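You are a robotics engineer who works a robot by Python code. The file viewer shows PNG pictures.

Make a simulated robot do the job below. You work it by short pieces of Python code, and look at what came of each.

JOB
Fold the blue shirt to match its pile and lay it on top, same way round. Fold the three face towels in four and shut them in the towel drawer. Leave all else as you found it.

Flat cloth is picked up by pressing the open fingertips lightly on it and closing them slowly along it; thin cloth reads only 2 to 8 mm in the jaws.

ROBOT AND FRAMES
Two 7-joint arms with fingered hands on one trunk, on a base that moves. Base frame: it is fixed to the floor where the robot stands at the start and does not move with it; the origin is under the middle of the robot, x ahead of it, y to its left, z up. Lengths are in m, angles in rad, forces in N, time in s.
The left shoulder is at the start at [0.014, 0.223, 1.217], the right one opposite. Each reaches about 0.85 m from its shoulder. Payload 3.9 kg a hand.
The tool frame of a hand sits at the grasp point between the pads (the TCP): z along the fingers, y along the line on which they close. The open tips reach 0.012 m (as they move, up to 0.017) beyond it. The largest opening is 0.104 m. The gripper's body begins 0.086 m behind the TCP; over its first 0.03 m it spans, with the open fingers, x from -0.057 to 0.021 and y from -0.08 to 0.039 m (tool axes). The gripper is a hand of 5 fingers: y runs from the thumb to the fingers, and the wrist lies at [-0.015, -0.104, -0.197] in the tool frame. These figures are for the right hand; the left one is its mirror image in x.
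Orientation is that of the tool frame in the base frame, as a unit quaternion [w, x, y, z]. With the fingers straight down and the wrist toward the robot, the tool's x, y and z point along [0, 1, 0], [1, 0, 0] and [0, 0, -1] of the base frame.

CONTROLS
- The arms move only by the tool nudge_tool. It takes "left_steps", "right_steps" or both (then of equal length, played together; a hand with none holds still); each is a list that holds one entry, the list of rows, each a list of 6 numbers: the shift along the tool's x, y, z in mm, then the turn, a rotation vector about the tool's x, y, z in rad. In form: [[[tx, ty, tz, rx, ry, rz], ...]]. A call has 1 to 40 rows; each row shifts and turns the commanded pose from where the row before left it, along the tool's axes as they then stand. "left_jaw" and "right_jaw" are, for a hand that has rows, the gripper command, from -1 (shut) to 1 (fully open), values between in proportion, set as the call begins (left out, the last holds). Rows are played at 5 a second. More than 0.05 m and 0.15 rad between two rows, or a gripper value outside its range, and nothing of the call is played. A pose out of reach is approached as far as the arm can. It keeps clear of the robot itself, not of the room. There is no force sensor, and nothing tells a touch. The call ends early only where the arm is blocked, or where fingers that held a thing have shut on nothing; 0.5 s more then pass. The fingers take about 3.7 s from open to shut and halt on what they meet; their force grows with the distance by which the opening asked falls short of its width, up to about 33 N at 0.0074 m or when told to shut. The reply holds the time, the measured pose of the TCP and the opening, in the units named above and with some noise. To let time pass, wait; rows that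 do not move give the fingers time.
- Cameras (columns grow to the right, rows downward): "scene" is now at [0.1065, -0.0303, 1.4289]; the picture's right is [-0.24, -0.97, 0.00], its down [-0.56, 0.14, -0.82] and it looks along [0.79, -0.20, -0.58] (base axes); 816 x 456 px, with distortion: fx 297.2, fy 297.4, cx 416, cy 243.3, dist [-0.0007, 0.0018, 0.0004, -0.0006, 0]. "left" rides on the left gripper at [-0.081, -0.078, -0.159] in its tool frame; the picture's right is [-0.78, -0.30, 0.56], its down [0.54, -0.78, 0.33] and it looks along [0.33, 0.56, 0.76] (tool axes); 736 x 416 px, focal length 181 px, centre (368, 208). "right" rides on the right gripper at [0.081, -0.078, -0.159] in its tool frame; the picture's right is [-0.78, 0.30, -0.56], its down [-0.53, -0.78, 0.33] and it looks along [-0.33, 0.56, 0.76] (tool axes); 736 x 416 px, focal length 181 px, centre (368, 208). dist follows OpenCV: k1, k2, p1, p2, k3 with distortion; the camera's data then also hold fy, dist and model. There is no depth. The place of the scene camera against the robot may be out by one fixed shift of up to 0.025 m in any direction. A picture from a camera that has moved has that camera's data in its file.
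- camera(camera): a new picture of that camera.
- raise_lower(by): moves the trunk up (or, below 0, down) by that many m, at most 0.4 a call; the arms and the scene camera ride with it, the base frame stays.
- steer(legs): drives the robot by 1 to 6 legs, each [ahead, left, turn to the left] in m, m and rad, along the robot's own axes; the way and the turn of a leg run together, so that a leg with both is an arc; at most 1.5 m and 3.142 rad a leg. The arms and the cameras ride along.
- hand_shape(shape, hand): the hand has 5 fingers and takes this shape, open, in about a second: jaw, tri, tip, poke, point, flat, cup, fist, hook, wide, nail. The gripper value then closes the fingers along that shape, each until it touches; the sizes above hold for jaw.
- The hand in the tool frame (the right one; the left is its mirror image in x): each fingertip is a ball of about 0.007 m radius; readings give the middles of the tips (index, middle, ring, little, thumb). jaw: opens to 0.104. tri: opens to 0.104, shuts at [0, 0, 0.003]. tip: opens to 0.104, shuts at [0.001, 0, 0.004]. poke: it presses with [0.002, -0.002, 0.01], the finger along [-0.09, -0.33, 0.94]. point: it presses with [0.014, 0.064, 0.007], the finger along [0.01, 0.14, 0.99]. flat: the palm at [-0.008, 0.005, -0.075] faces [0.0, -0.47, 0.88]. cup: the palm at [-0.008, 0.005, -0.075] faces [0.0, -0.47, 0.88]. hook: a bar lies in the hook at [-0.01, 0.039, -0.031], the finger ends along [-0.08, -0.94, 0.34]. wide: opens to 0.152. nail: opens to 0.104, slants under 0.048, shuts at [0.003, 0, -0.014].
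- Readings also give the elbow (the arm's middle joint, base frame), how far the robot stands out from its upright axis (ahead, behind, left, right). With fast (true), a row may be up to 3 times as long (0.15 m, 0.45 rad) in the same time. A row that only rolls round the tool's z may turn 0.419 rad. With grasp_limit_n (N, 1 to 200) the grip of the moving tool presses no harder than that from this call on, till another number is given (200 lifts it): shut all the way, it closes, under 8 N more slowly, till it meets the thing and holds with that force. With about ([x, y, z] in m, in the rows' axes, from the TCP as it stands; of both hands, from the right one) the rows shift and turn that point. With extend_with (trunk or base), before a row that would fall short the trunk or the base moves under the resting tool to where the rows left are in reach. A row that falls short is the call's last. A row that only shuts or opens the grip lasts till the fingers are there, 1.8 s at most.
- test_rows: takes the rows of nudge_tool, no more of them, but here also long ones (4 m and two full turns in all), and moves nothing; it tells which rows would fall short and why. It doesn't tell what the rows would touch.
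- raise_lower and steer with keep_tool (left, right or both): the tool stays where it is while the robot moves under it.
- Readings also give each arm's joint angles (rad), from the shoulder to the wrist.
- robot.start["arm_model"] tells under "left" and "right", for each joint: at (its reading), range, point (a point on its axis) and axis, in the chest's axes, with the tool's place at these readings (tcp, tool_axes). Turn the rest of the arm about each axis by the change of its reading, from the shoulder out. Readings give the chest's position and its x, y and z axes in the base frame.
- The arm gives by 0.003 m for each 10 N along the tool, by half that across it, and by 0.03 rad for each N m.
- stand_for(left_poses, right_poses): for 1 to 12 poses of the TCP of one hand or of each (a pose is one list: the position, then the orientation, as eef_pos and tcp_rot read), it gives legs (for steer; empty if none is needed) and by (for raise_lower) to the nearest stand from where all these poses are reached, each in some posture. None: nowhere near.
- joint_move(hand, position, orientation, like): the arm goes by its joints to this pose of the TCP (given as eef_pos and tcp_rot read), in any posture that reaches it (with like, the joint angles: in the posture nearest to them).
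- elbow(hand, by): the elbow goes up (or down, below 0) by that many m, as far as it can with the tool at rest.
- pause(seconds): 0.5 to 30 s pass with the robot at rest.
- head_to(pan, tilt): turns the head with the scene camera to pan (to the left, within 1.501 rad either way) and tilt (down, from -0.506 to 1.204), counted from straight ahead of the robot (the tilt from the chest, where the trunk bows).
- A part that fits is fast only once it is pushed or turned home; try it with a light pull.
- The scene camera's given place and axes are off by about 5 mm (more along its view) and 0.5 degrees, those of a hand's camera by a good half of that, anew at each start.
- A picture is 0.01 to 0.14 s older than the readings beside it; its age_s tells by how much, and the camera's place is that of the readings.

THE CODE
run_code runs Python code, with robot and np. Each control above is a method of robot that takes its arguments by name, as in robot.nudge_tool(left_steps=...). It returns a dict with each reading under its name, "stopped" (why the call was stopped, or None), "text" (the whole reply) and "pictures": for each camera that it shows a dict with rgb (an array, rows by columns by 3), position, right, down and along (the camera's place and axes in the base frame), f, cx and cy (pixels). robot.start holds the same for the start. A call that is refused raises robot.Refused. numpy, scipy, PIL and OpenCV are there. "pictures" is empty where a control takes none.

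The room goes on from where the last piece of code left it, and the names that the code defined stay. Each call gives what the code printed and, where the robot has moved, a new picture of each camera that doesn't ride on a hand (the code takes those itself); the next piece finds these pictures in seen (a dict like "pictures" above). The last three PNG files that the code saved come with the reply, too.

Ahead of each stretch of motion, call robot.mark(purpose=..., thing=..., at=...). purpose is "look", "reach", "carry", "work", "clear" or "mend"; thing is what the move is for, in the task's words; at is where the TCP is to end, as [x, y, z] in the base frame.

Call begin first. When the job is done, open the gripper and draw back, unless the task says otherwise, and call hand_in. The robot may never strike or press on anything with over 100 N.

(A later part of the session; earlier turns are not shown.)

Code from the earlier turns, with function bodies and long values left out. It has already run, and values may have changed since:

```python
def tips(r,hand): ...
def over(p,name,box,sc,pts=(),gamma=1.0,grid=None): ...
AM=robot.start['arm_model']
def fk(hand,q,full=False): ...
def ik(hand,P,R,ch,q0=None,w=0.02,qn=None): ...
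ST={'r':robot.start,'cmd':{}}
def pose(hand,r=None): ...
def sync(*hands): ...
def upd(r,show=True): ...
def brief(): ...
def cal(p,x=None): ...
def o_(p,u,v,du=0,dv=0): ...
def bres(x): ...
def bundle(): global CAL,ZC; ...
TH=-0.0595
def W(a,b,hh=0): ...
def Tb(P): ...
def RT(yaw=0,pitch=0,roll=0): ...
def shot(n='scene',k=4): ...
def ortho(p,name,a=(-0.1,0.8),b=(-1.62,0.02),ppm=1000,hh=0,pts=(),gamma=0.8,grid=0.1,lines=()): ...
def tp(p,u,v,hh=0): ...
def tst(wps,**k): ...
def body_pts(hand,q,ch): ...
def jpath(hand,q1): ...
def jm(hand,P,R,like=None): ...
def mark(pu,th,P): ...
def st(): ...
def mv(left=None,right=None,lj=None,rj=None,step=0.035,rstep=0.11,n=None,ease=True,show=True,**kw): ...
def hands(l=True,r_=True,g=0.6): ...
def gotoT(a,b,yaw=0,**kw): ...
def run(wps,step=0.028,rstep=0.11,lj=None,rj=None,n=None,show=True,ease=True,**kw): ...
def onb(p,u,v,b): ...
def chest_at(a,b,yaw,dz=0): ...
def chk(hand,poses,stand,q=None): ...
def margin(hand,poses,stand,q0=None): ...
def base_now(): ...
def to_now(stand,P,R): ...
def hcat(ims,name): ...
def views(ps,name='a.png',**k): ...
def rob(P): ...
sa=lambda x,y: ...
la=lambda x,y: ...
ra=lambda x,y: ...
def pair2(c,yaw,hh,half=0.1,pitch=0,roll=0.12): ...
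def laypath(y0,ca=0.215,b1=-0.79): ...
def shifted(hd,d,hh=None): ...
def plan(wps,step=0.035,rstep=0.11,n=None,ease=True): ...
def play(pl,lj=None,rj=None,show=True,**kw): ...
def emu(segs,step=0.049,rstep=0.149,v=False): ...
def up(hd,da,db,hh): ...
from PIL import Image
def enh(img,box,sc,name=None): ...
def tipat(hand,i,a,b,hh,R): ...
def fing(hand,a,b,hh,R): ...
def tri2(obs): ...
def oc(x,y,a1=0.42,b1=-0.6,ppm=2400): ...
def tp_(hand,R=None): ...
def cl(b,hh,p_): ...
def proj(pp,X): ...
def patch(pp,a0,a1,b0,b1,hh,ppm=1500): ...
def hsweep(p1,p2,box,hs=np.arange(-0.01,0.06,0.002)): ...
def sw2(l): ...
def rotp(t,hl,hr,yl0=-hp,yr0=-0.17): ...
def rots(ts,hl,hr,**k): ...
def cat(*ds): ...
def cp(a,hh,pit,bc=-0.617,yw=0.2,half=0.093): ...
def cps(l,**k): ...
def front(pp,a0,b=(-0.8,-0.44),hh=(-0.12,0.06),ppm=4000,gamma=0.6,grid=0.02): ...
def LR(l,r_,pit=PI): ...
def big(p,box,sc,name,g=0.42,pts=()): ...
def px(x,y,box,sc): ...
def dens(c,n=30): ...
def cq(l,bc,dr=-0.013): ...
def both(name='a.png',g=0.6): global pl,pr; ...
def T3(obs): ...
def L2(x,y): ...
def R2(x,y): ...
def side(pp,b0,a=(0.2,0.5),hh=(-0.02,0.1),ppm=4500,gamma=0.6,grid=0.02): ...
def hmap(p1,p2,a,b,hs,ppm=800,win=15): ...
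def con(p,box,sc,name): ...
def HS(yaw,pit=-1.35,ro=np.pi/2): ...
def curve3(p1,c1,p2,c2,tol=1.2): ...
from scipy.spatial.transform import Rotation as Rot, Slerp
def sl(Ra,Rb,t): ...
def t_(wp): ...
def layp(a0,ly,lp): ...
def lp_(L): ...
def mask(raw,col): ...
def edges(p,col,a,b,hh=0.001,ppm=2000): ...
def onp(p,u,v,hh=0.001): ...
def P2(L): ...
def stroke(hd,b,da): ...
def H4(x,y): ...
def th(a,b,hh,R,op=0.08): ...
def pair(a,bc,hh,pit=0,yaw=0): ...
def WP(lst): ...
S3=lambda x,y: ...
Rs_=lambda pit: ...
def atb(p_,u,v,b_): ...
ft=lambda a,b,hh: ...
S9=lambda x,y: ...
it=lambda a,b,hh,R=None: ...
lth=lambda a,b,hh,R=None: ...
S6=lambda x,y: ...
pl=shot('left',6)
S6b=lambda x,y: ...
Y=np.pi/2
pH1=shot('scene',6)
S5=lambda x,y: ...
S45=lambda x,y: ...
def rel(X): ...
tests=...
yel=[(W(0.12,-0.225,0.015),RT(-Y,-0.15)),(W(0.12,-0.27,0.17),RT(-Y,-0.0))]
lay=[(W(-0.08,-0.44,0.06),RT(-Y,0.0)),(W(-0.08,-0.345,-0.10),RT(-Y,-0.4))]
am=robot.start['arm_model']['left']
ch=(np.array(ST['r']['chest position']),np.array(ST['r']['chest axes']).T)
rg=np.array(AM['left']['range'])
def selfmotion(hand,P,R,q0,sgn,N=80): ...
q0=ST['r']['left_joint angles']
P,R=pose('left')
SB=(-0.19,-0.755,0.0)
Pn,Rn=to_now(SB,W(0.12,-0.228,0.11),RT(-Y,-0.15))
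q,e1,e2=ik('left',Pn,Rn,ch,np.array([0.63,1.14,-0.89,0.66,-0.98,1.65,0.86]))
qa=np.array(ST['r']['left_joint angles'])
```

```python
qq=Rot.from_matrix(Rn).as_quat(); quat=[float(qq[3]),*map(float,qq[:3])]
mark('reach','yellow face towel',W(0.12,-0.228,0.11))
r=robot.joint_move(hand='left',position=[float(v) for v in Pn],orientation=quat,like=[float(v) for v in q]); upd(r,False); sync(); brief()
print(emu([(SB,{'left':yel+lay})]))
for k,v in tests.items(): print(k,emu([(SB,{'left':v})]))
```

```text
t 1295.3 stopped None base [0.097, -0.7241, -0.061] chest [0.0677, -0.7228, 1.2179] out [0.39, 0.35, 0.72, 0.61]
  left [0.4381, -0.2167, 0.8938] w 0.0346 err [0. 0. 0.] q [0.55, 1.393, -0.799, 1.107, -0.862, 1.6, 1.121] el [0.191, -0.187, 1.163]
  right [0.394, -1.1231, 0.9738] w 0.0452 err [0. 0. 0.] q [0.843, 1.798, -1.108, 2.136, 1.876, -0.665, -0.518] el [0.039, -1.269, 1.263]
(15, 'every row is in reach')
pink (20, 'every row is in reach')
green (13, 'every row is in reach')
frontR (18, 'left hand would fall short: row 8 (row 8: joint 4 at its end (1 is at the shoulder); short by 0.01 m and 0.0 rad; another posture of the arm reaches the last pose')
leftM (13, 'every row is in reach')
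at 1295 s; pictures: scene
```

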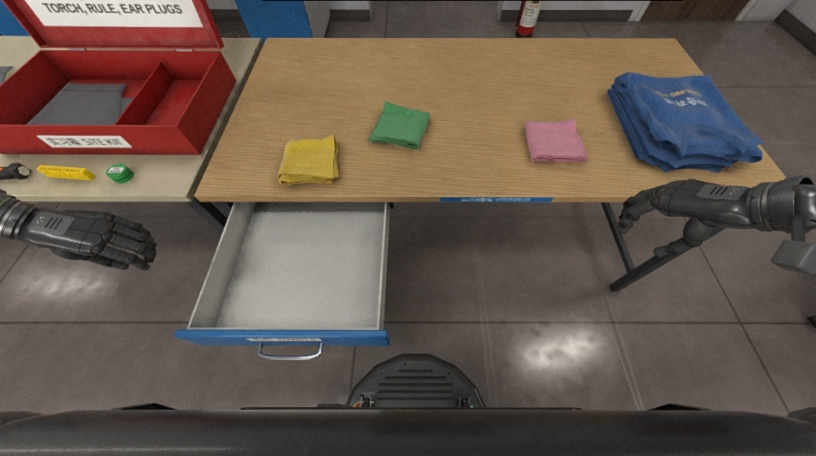

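```python
r=robot.steer(legs=[[0.16,-0.185,0.0],[0.21,0.0,0.0]]); upd(r,False); sync(); brief()
print('robot T',Tb([*ST['r']['robot x, y, heading'][:2],0])[:2],ST['r']['robot x, y, heading'][2]-TH)
mark('look','yellow face towel',pose('left')[0])
r=robot.head_to(pan=0.8,tilt=1.0); upd(r,False)
p=shot('scene',4); over(p,'s.png',(0,0,816,456),1.8)
both('b.png',0.7)
```

```text
t 1298.9 stopped None base [0.4515, -0.9328, -0.062] chest [0.4271, -0.9323, 1.2179] out [0.4, 0.35, 0.72, 0.61]
  left [0.7986, -0.4266, 0.8937] w 0.0346 err [0. 0. 0.] q [0.55, 1.391, -0.798, 1.103, -0.86, 1.602, 1.117] el [0.55, -0.397, 1.163]
  right [0.7529, -1.3331, 0.9735] w 0.0455 err [0. 0. 0.] q [0.841, 1.796, -1.107, 2.135, 1.876, -0.667, -0.517] el [0.397, -1.478, 1.262]
robot T [-0.1934 -0.7569] -0.0025000000000000022
at 1300 s; pictures: scene, s.png, b.png
```

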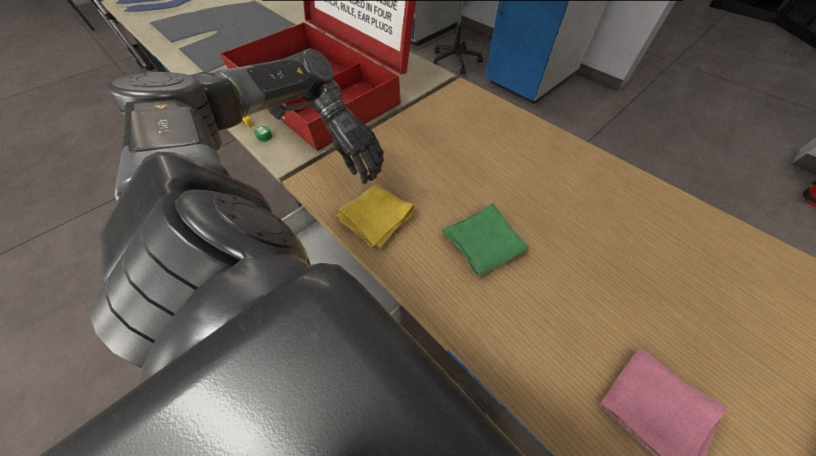

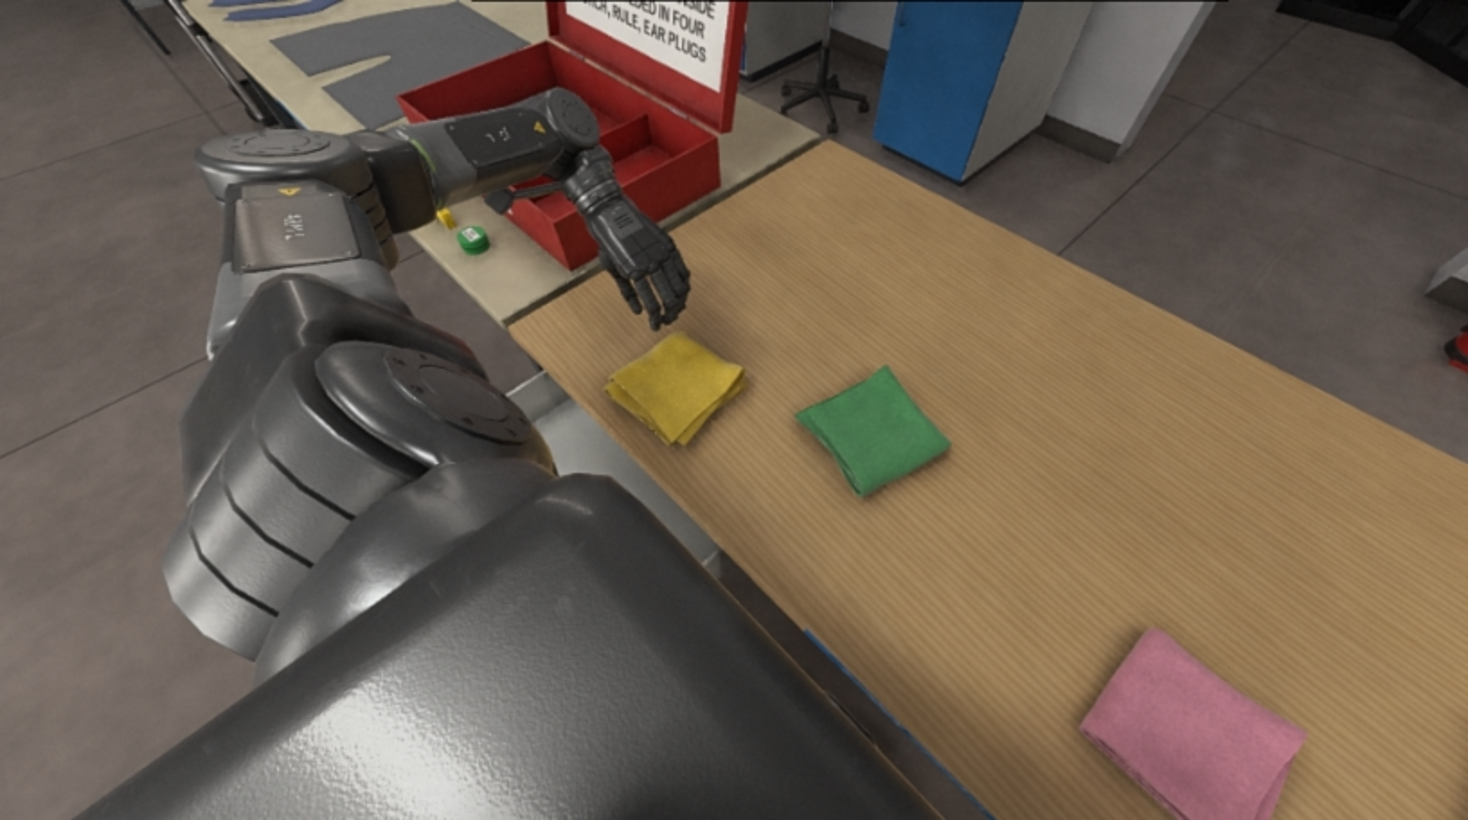

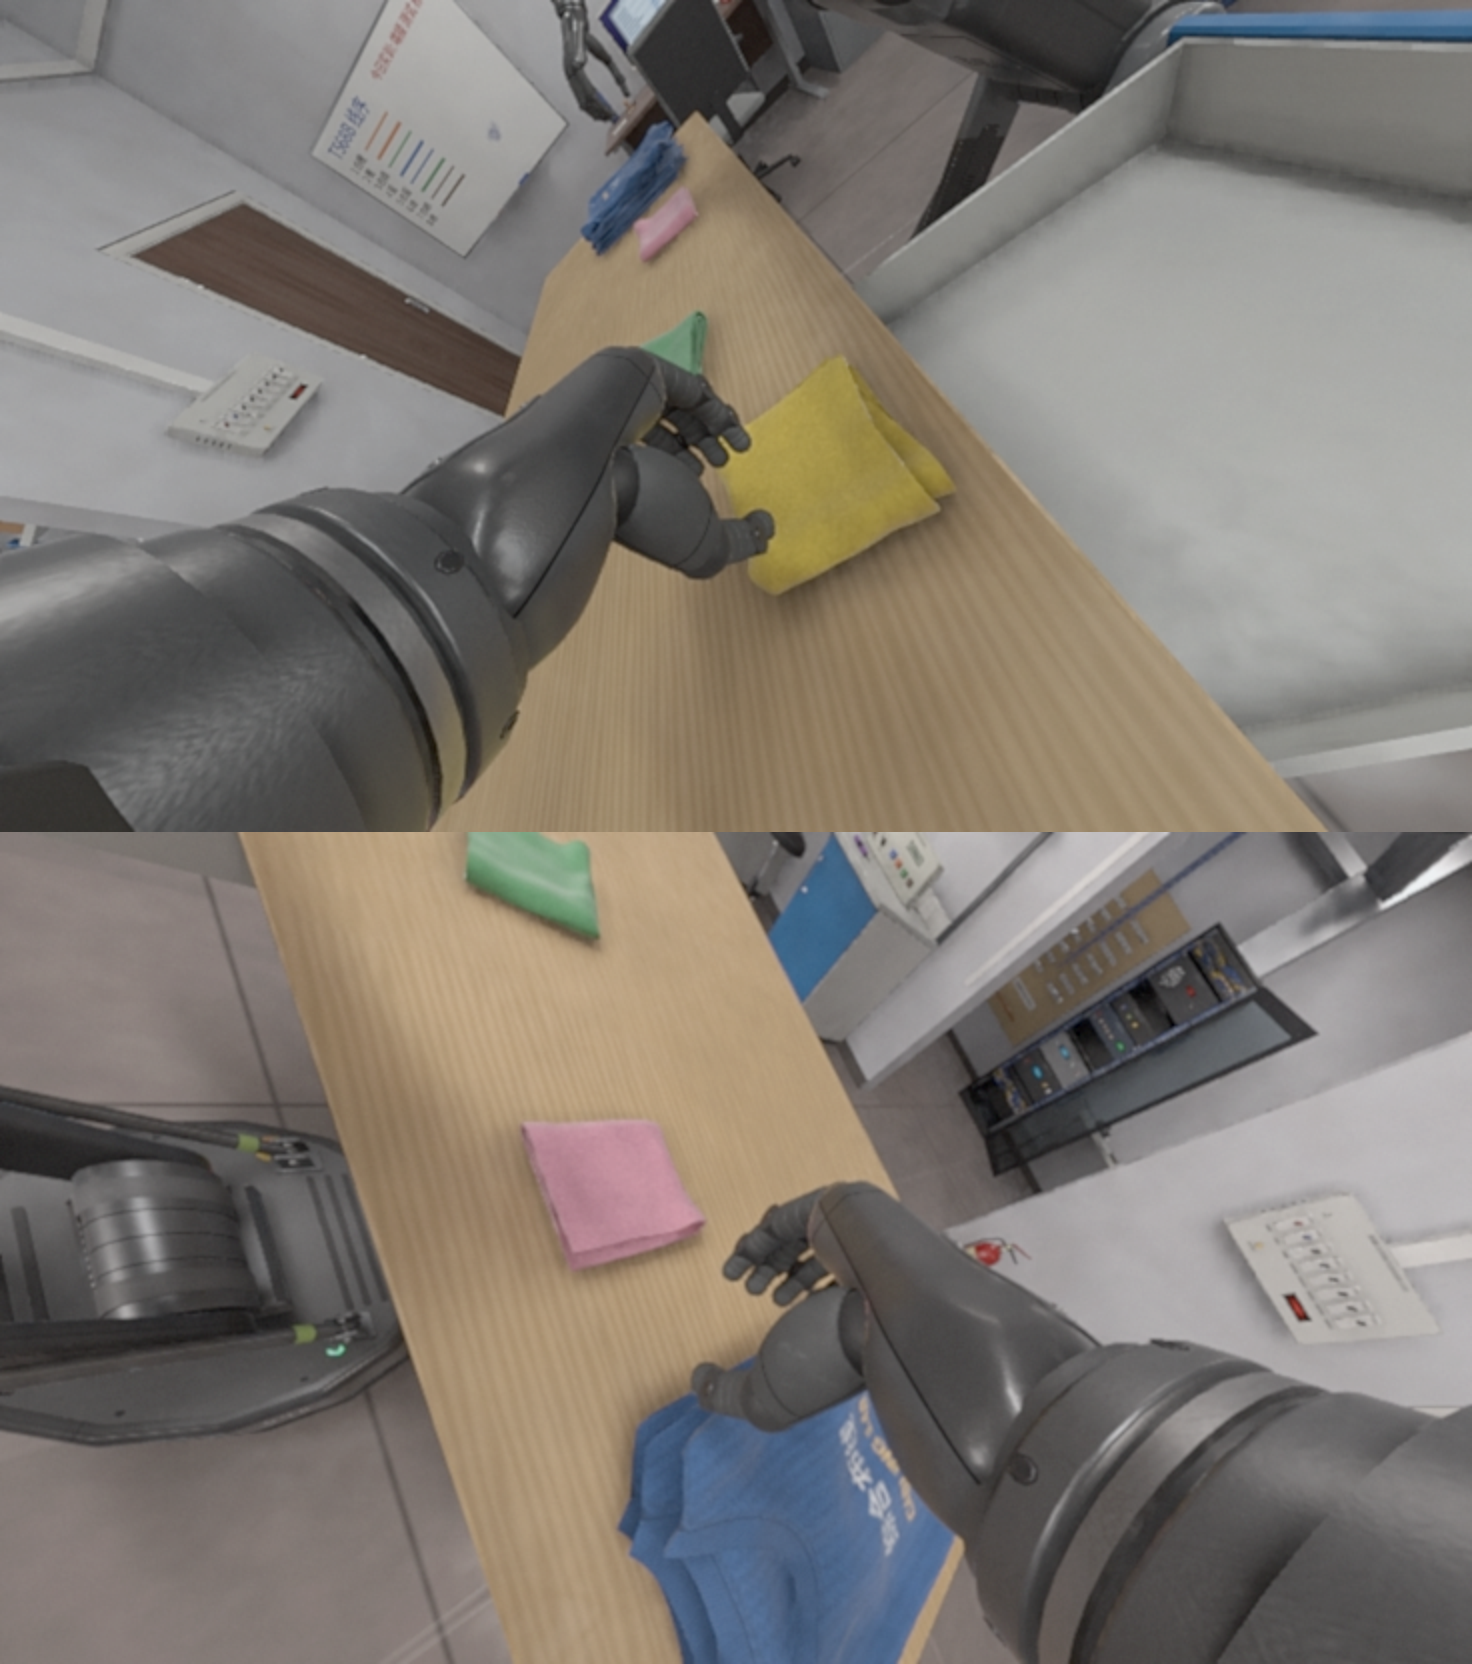

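```python
S18=lambda x,y:(p,x/1.8-0.5,y/1.8-0.5)
print('spine near top',T3([L2(940,510),S18(609,379),(pH1,278.3,173.7)]))
print('spine near low',T3([L2(955,492),S18(606,390),(pH1,279.3,182)]))
print('floor FR corner',onp(*L2(1163,140),-0.122), T3([L2(1183,50),(pH1,377.3,327.8)]))
for hh in (-0.115,-0.12,-0.125): print(hh,onp(*L2(1163,140),hh),onp(*L2(900,318),hh),onp(*L2(1240,727),hh),onp(*L2(1470,690),hh),onp(*L2(1470,205),hh))
ortho(pl,'o.png',a=(0.0,0.25),b=(-0.40,-0.15),ppm=4000,hh=0.010,grid=0.02)
over(pH1,'z.png',(270,130,345,190),16,grid=5)
```

```text
spine near top (array([ 0.051, -0.208,  0.019]), [[-3.2, -2.0], [0.4, -1.2], [-0.7, 2.0]])
spine near low (array([ 0.036, -0.214,  0.009]), [[-0.1, -0.0], [-0.3, -0.7], [0.6, 0.4]])
floor FR corner [-0.3232 -0.4831 -0.122 ] (array([-0.33 , -0.488, -0.046]), [[-0.1, 0.0], [-0.0, 0.0]])
-0.115 [-0.3164 -0.4765 -0.115 ] [-0.0331 -0.4763 -0.115 ] [-0.0153 -0.0804 -0.115 ] [-0.0988 -0.0774 -0.115 ] [-0.3163 -0.2797 -0.115 ]
-0.12 [-0.3213 -0.4812 -0.12  ] [-0.0341 -0.481  -0.12  ] [-0.0161 -0.0798 -0.12  ] [-0.1007 -0.0767 -0.12  ] [-0.3211 -0.2817 -0.12  ]
-0.125 [-0.3261 -0.4859 -0.125 ] [-0.0351 -0.4857 -0.125 ] [-0.0168 -0.0792 -0.125 ] [-0.1026 -0.076  -0.125 ] [-0.3259 -0.2837 -0.125 ]
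at 1300 s; pictures: o.png, z.png
```

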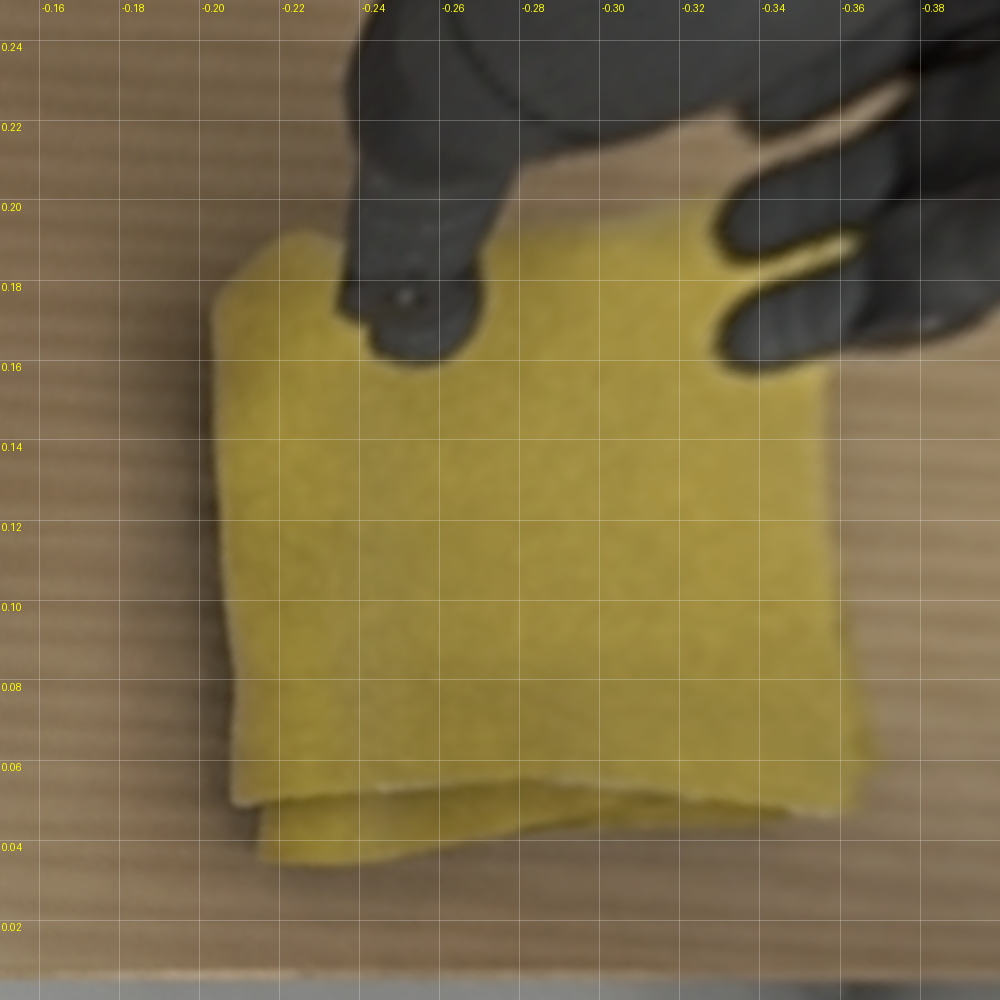

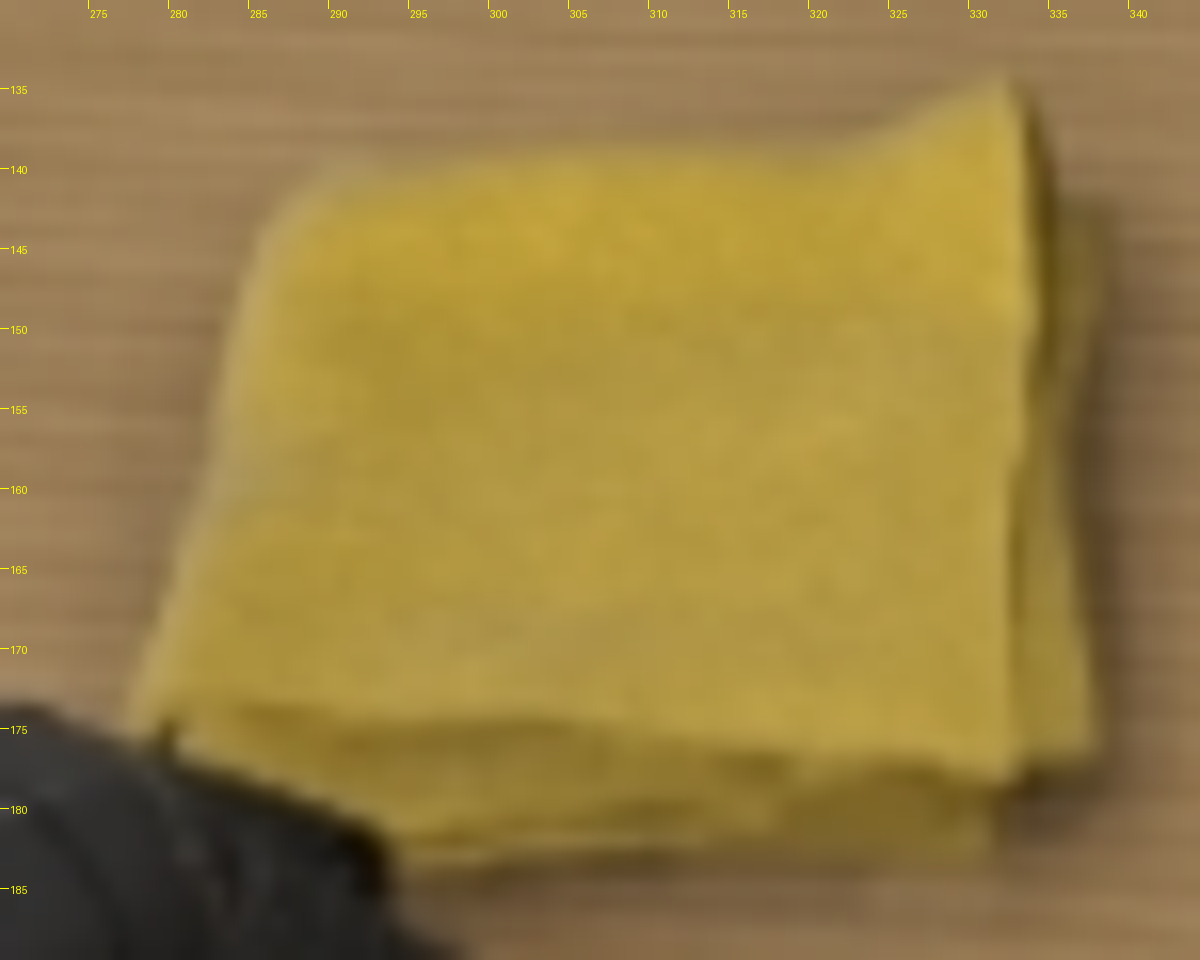

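```python
def fing(a,b,hh,R,op,hand='left'):
    # TCP pose that puts the middle of the index/middle tips at (a,b,h), for opening op
    return (W(a,b,hh)-R@np.array([0,op/2+0.0075,0.004]),R)
def thumb_of(PR,op): return Tb(PR[0]+PR[1]@np.array([0,-(op/2+0.0085),0.003]))
ay=0.112
g0=fing(ay,-0.244,0.0137,RT(-Y,-0.215),0.036); print(Tb(g0[0]),thumb_of(g0,0.036))
for pit in (-0.3,-0.35,-0.4):
    g1=fing(ay,-0.244,0.0137,RT(-Y,pit),0.012); print(pit,Tb(g1[0]),thumb_of(g1,0.012),t_({'left':[(g0[0]+[0,0,0.03],g0[1]),g0,g1]}))
```

```text
[ 0.112  -0.2182  0.0122] [ 0.112  -0.193   0.0036]
-0.3 [ 0.112  -0.2299  0.0135] [ 0.112  -0.217   0.0064] (6, 'every row is in reach')
-0.35 [ 0.112  -0.2299  0.0128] [ 0.112  -0.2174  0.005 ] (7, 'every row is in reach')
-0.4 [ 0.112  -0.23    0.0121] [ 0.112  -0.2178  0.0037] (7, 'every row is in reach')
at 1300 s; pictures: scene
```

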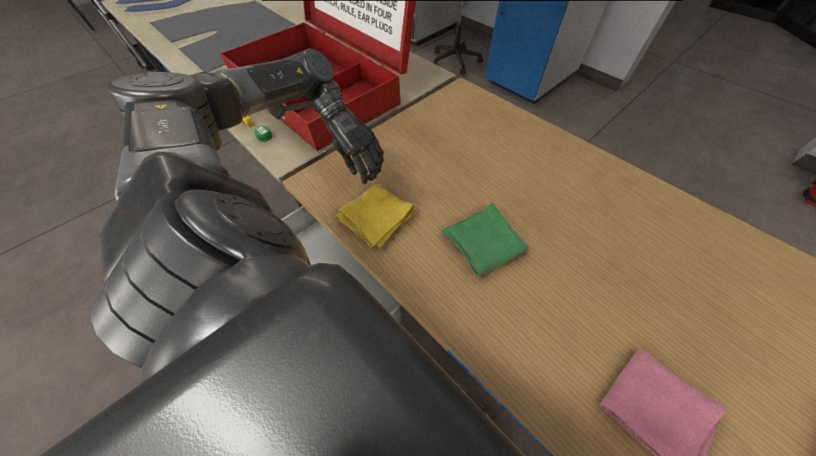

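```python
mark('reach','yellow face towel',g0[0])
run({'left':[(g0[0]+[0,0,0.03],g0[1]),g0]},n=7)
brief()
pl=shot('left',3); over(pl,'z.png',(280,130,500,330),6,[],0.8)
```

```text
t 1302.3
left T [ 0.1112 -0.2193  0.0148] err [-0.8 -1.   2.6] rot [-0.001 -0.001 -0.003] w 0.0304 tips h [16.7, 16.1, 19.3, 31.4, 11.0]
right T [ 0.1297 -1.1391  0.1898] err [-1.6 -0.5  0.3] rot [0. 0. 0.] w 0.0455 tips h [186.5, 186.5, 189.6, 202.7, 186.6]
t 1302.3 stopped None base [0.4515, -0.9328, -0.062] chest [0.4254, -0.9328, 1.2179] out [0.39, 0.35, 0.75, 0.61]
  left [0.7876, -0.4142, 0.7988] w 0.0304 err [-0.8 -1.   2.6] q [0.55, 1.152, -0.841, 0.7, -0.925, 1.676, 0.859] el [0.586, -0.426, 1.099]
  right [0.7513, -1.3335, 0.9738] w 0.0455 err [-1.6 -0.4  0.3] q [0.841, 1.798, -1.108, 2.136, 1.876, -0.665, -0.517] el [0.396, -1.478, 1.262]
at 1303 s; pictures: scene, z.png
```

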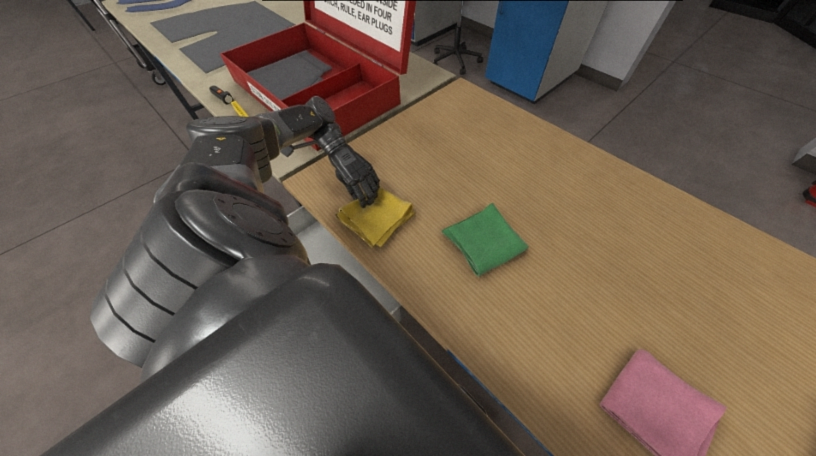

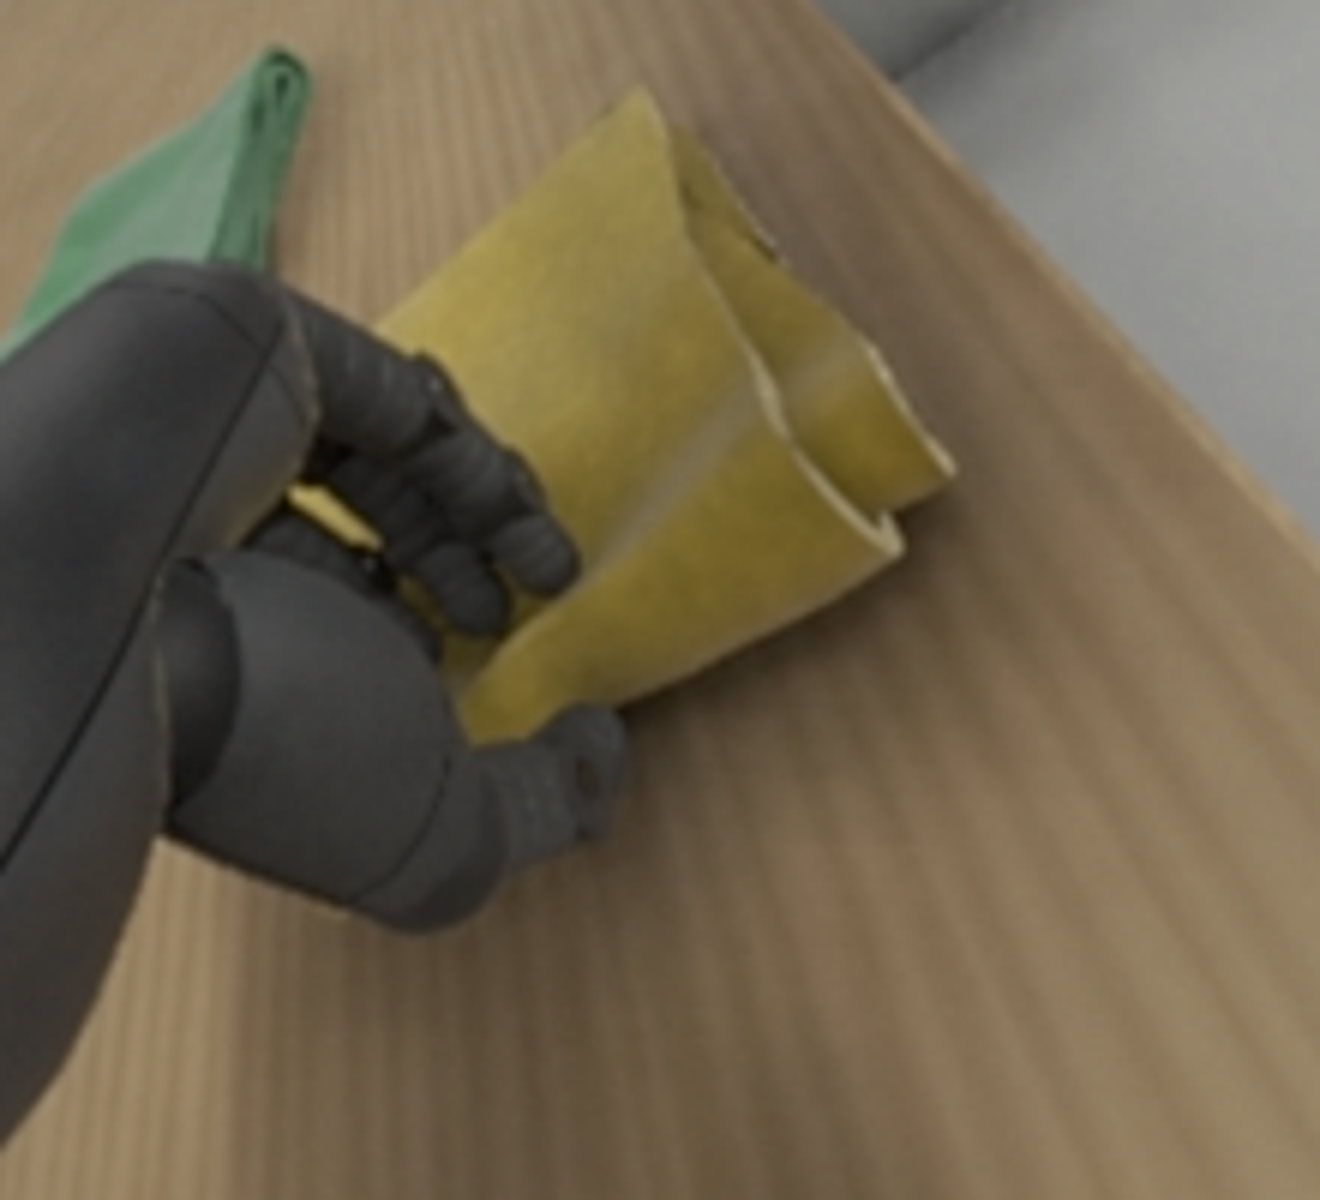

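```python
tp=tips(ST['r'],'left'); print(np.round([Tb(x) for x in tp],4)); print(ST['r']['left_fingertips'])
pts=[W(a_,-0.205,0.008) for a_ in (0.06,0.08,0.1,0.12)]+[tp[4],tp[4]-[0,0,0.0135]]
over(pl,'z.png',(330,200,450,300),11,pts,0.7)
p=shot('scene',6); over(p,'s.png',(320,160,430,260),11,[tp[4]],0.7)
```

```text
[[ 0.1051 -0.2395  0.0167]
 [ 0.1227 -0.2403  0.0161]
 [ 0.1379 -0.2403  0.0193]
 [ 0.154  -0.2374  0.0314]
 [ 0.1099 -0.2044  0.011 ]]
[[-0.0061, 0.0202, 0.0025], [0.0115, 0.0208, 0.0033], [0.0267, 0.0214, 0.0001], [0.0428, 0.0211, -0.0123], [-0.0014, -0.0153, 0.0005]]
at 1303 s; pictures: z.png, s.png
```

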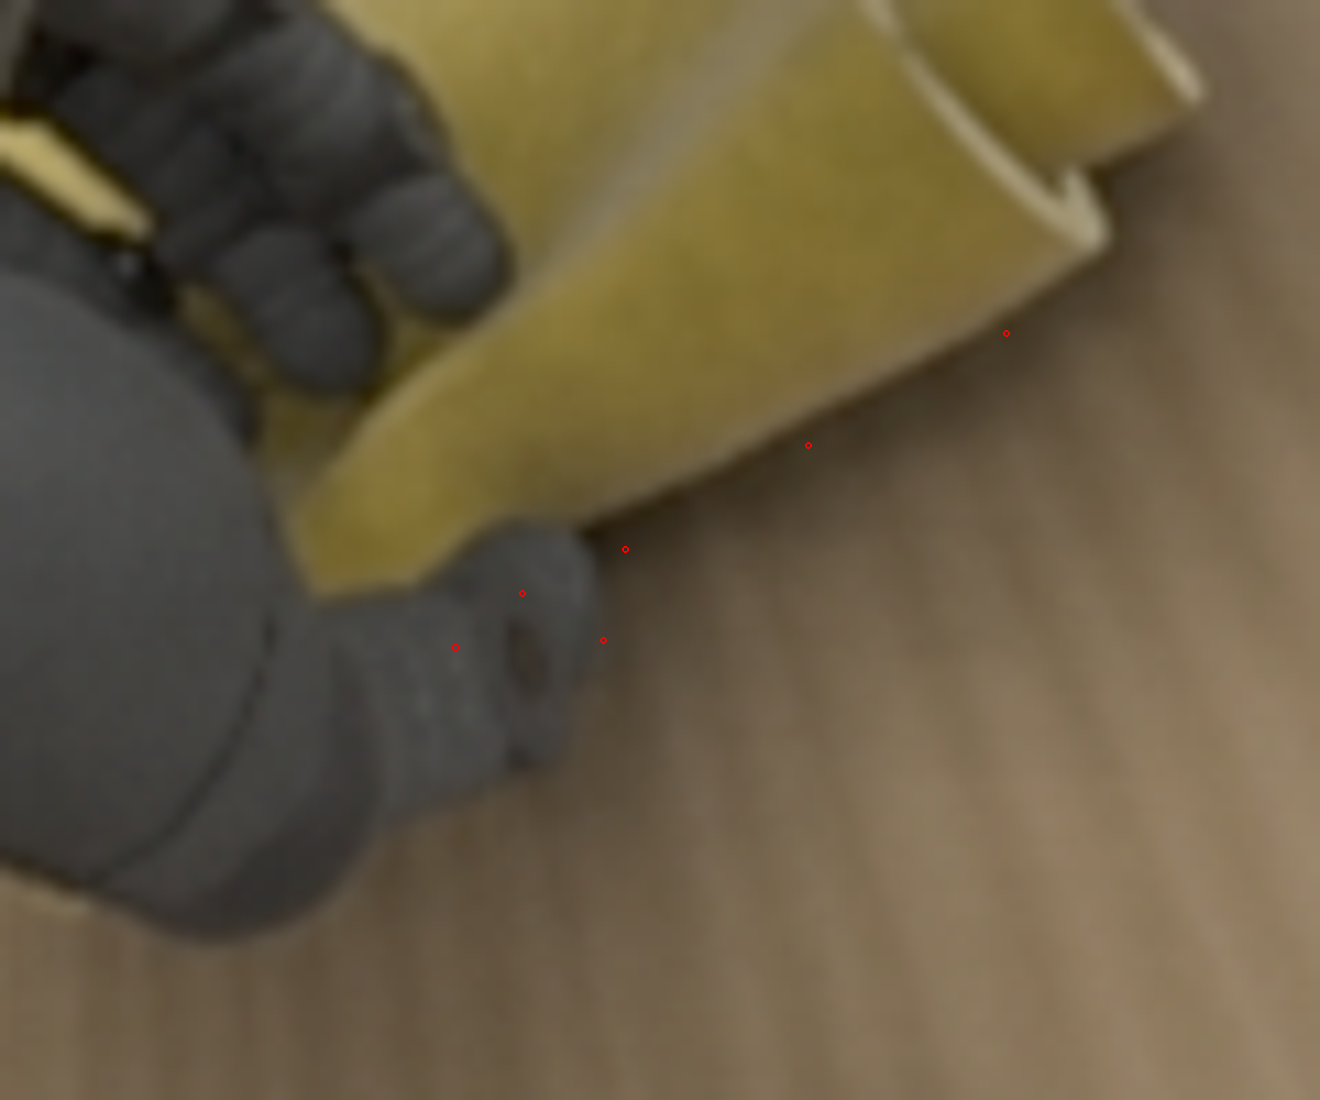

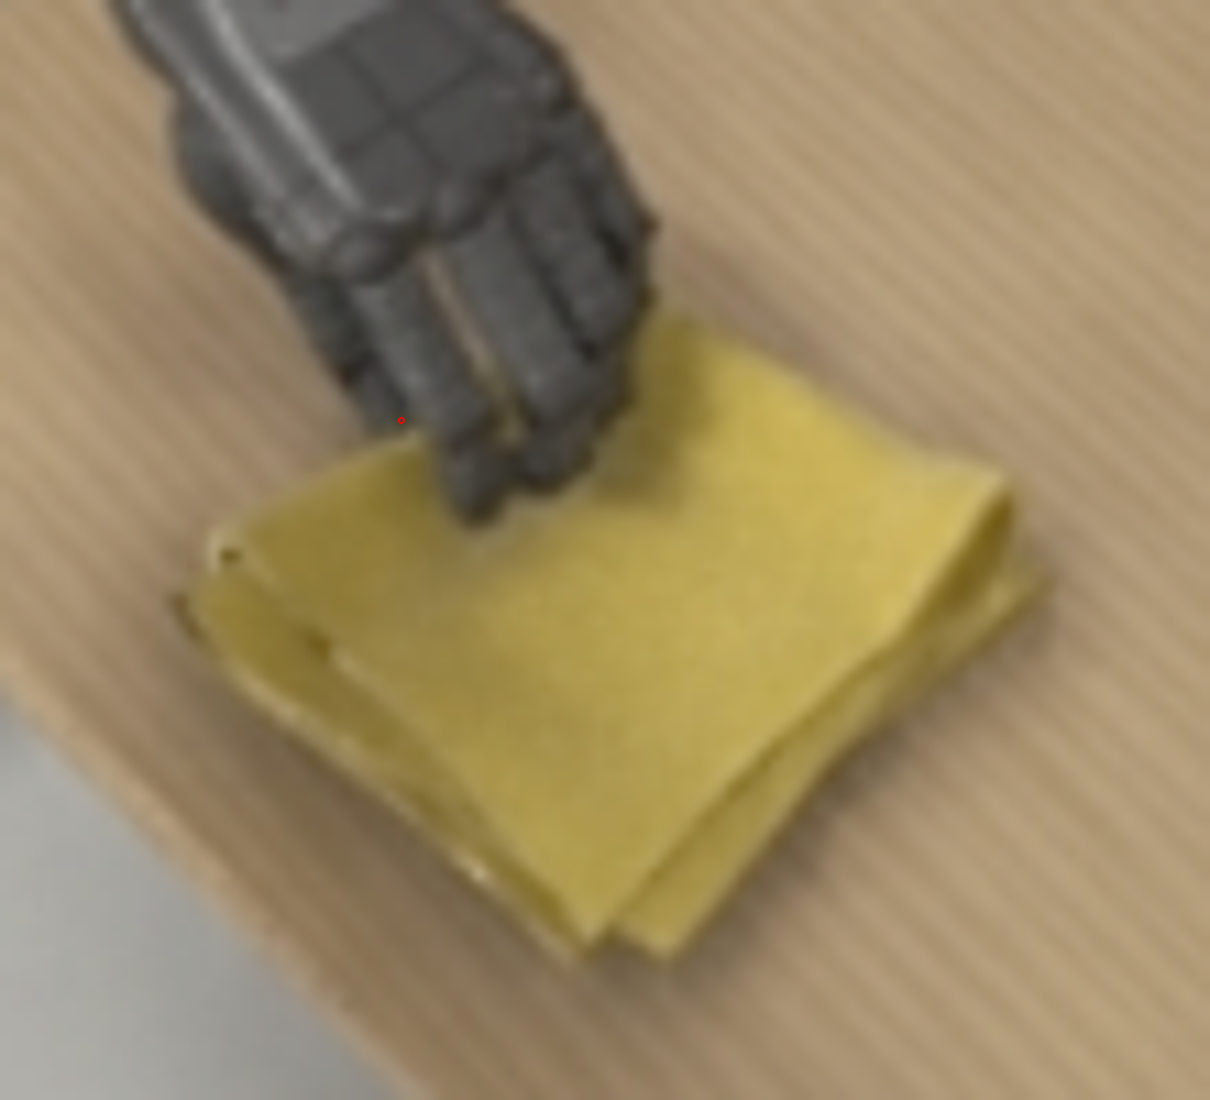

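```python
R1=RT(-Y,-0.24)
g1=(W(ay,-0.2275,0.0128),R1)
mark('reach','yellow face towel',g1[0])
mv(left=[g1],n=6,ease=False,lj=0)
pl=shot('left',3); A=over(pl,None,(280,130,500,330),3.4,[],0.8)
mark('carry','yellow face towel',W(ay,-0.235,0.055))
run({'left':[(W(ay,-0.235,0.055),R1)]},n=5)
pl=shot('left',3); B=over(pl,None,(280,130,500,330),3.4,[],0.8)
p=shot('scene',6); C=over(p,None,(310,150,440,270),6,[],0.7)
M=Image.new('RGB',(1500,1400)); M.paste(A,(0,0)); M.paste(B,(750,0)); M.paste(C,(0,680)); M.save('z.png')
```

```text
t 1304.6
left T [ 0.1114 -0.2268  0.0166] err [-0.6  0.7  3.8] rot [ 0.001  0.    -0.003] w 0.0086 tips h [15.4, 15.6, 18.6, 30.4, 15.8]
right T [ 0.1296 -1.1389  0.1898] err [-1.7 -0.3  0.3] rot [0. 0. 0.] w 0.0455 tips h [186.5, 186.5, 189.6, 202.7, 186.6]
t 1306.9
left T [ 0.1114 -0.2347  0.0553] err [-0.6  0.3  0.3] rot [ 0.003  0.002 -0.003] w 0.0021 tips h [54.4, 53.7, 56.0, 68.1, 54.2]
right T [ 0.1299 -1.1385  0.19  ] err [-1.3  0.1  0.5] rot [0. 0. 0.] w 0.0455 tips h [186.7, 186.7, 189.8, 202.9, 186.8]
at 1307 s; pictures: scene, z.png
```

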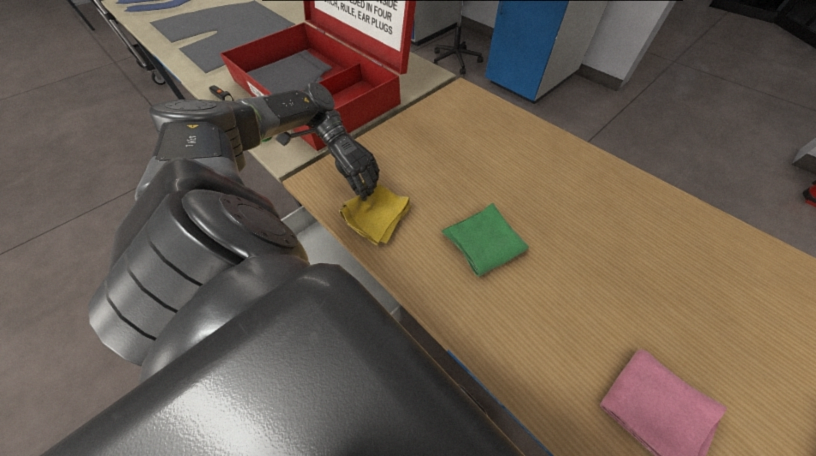

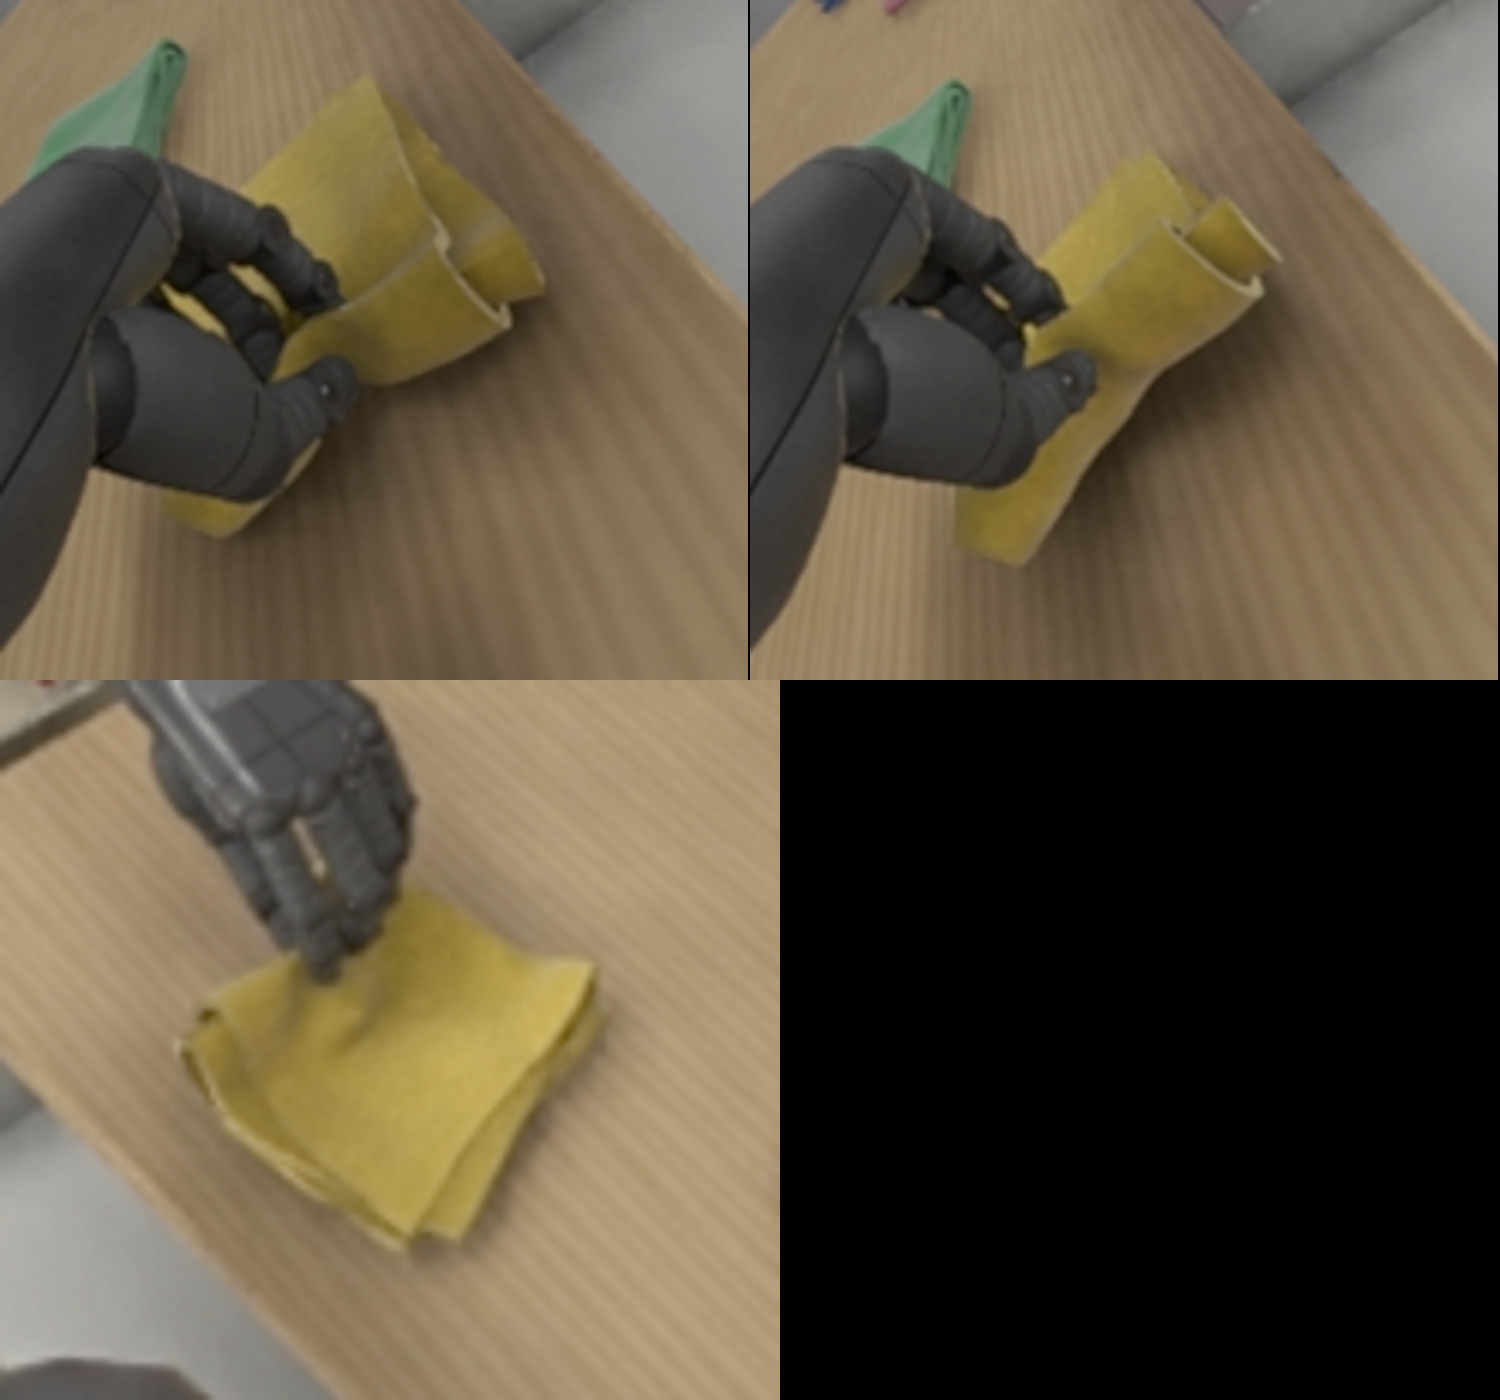

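```python
R2_=RT(-Y,-0.1)
wp=[(W(ay,-0.255,0.11),RT(-Y,-0.17)),(W(ay-0.005,-0.28,0.17),R2_),(W(0.05,-0.31,0.185),R2_)]
nx=[(W(-0.05,-0.36,0.17),R2_),(W(-0.085,-0.42,0.10),R2_),(W(-0.085,-0.44,0.045),R2_)]
print(t_({'left':wp+nx}))
mark('carry','yellow face towel',W(-0.08,-0.345,-0.10))
run({'left':wp},step=0.026)
pl=shot('left',3); B=over(pl,None,(280,110,540,330),3.4,[],0.8)
p=shot('scene',6); C=over(p,None,(270,110,440,280),5,[],0.7)
M=Image.new('RGB',(1750,860)); M.paste(B,(0,0)); M.paste(C,(890,0)); M.save('z.png')
```

```text
(18, 'every row is in reach')
t 1309.3
left T [ 0.0496 -0.3105  0.1851] err [-0.4 -0.5  0.1] rot [-0.002 -0.001  0.003] w 0.001 tips h [180.8, 182.1, 184.5, 197.5, 184.3]
right T [ 0.1297 -1.1387  0.1899] err [-1.5 -0.1  0.4] rot [0. 0. 0.] w 0.0455 tips h [186.6, 186.6, 189.7, 202.8, 186.7]
at 1312 s; pictures: scene, z.png
```

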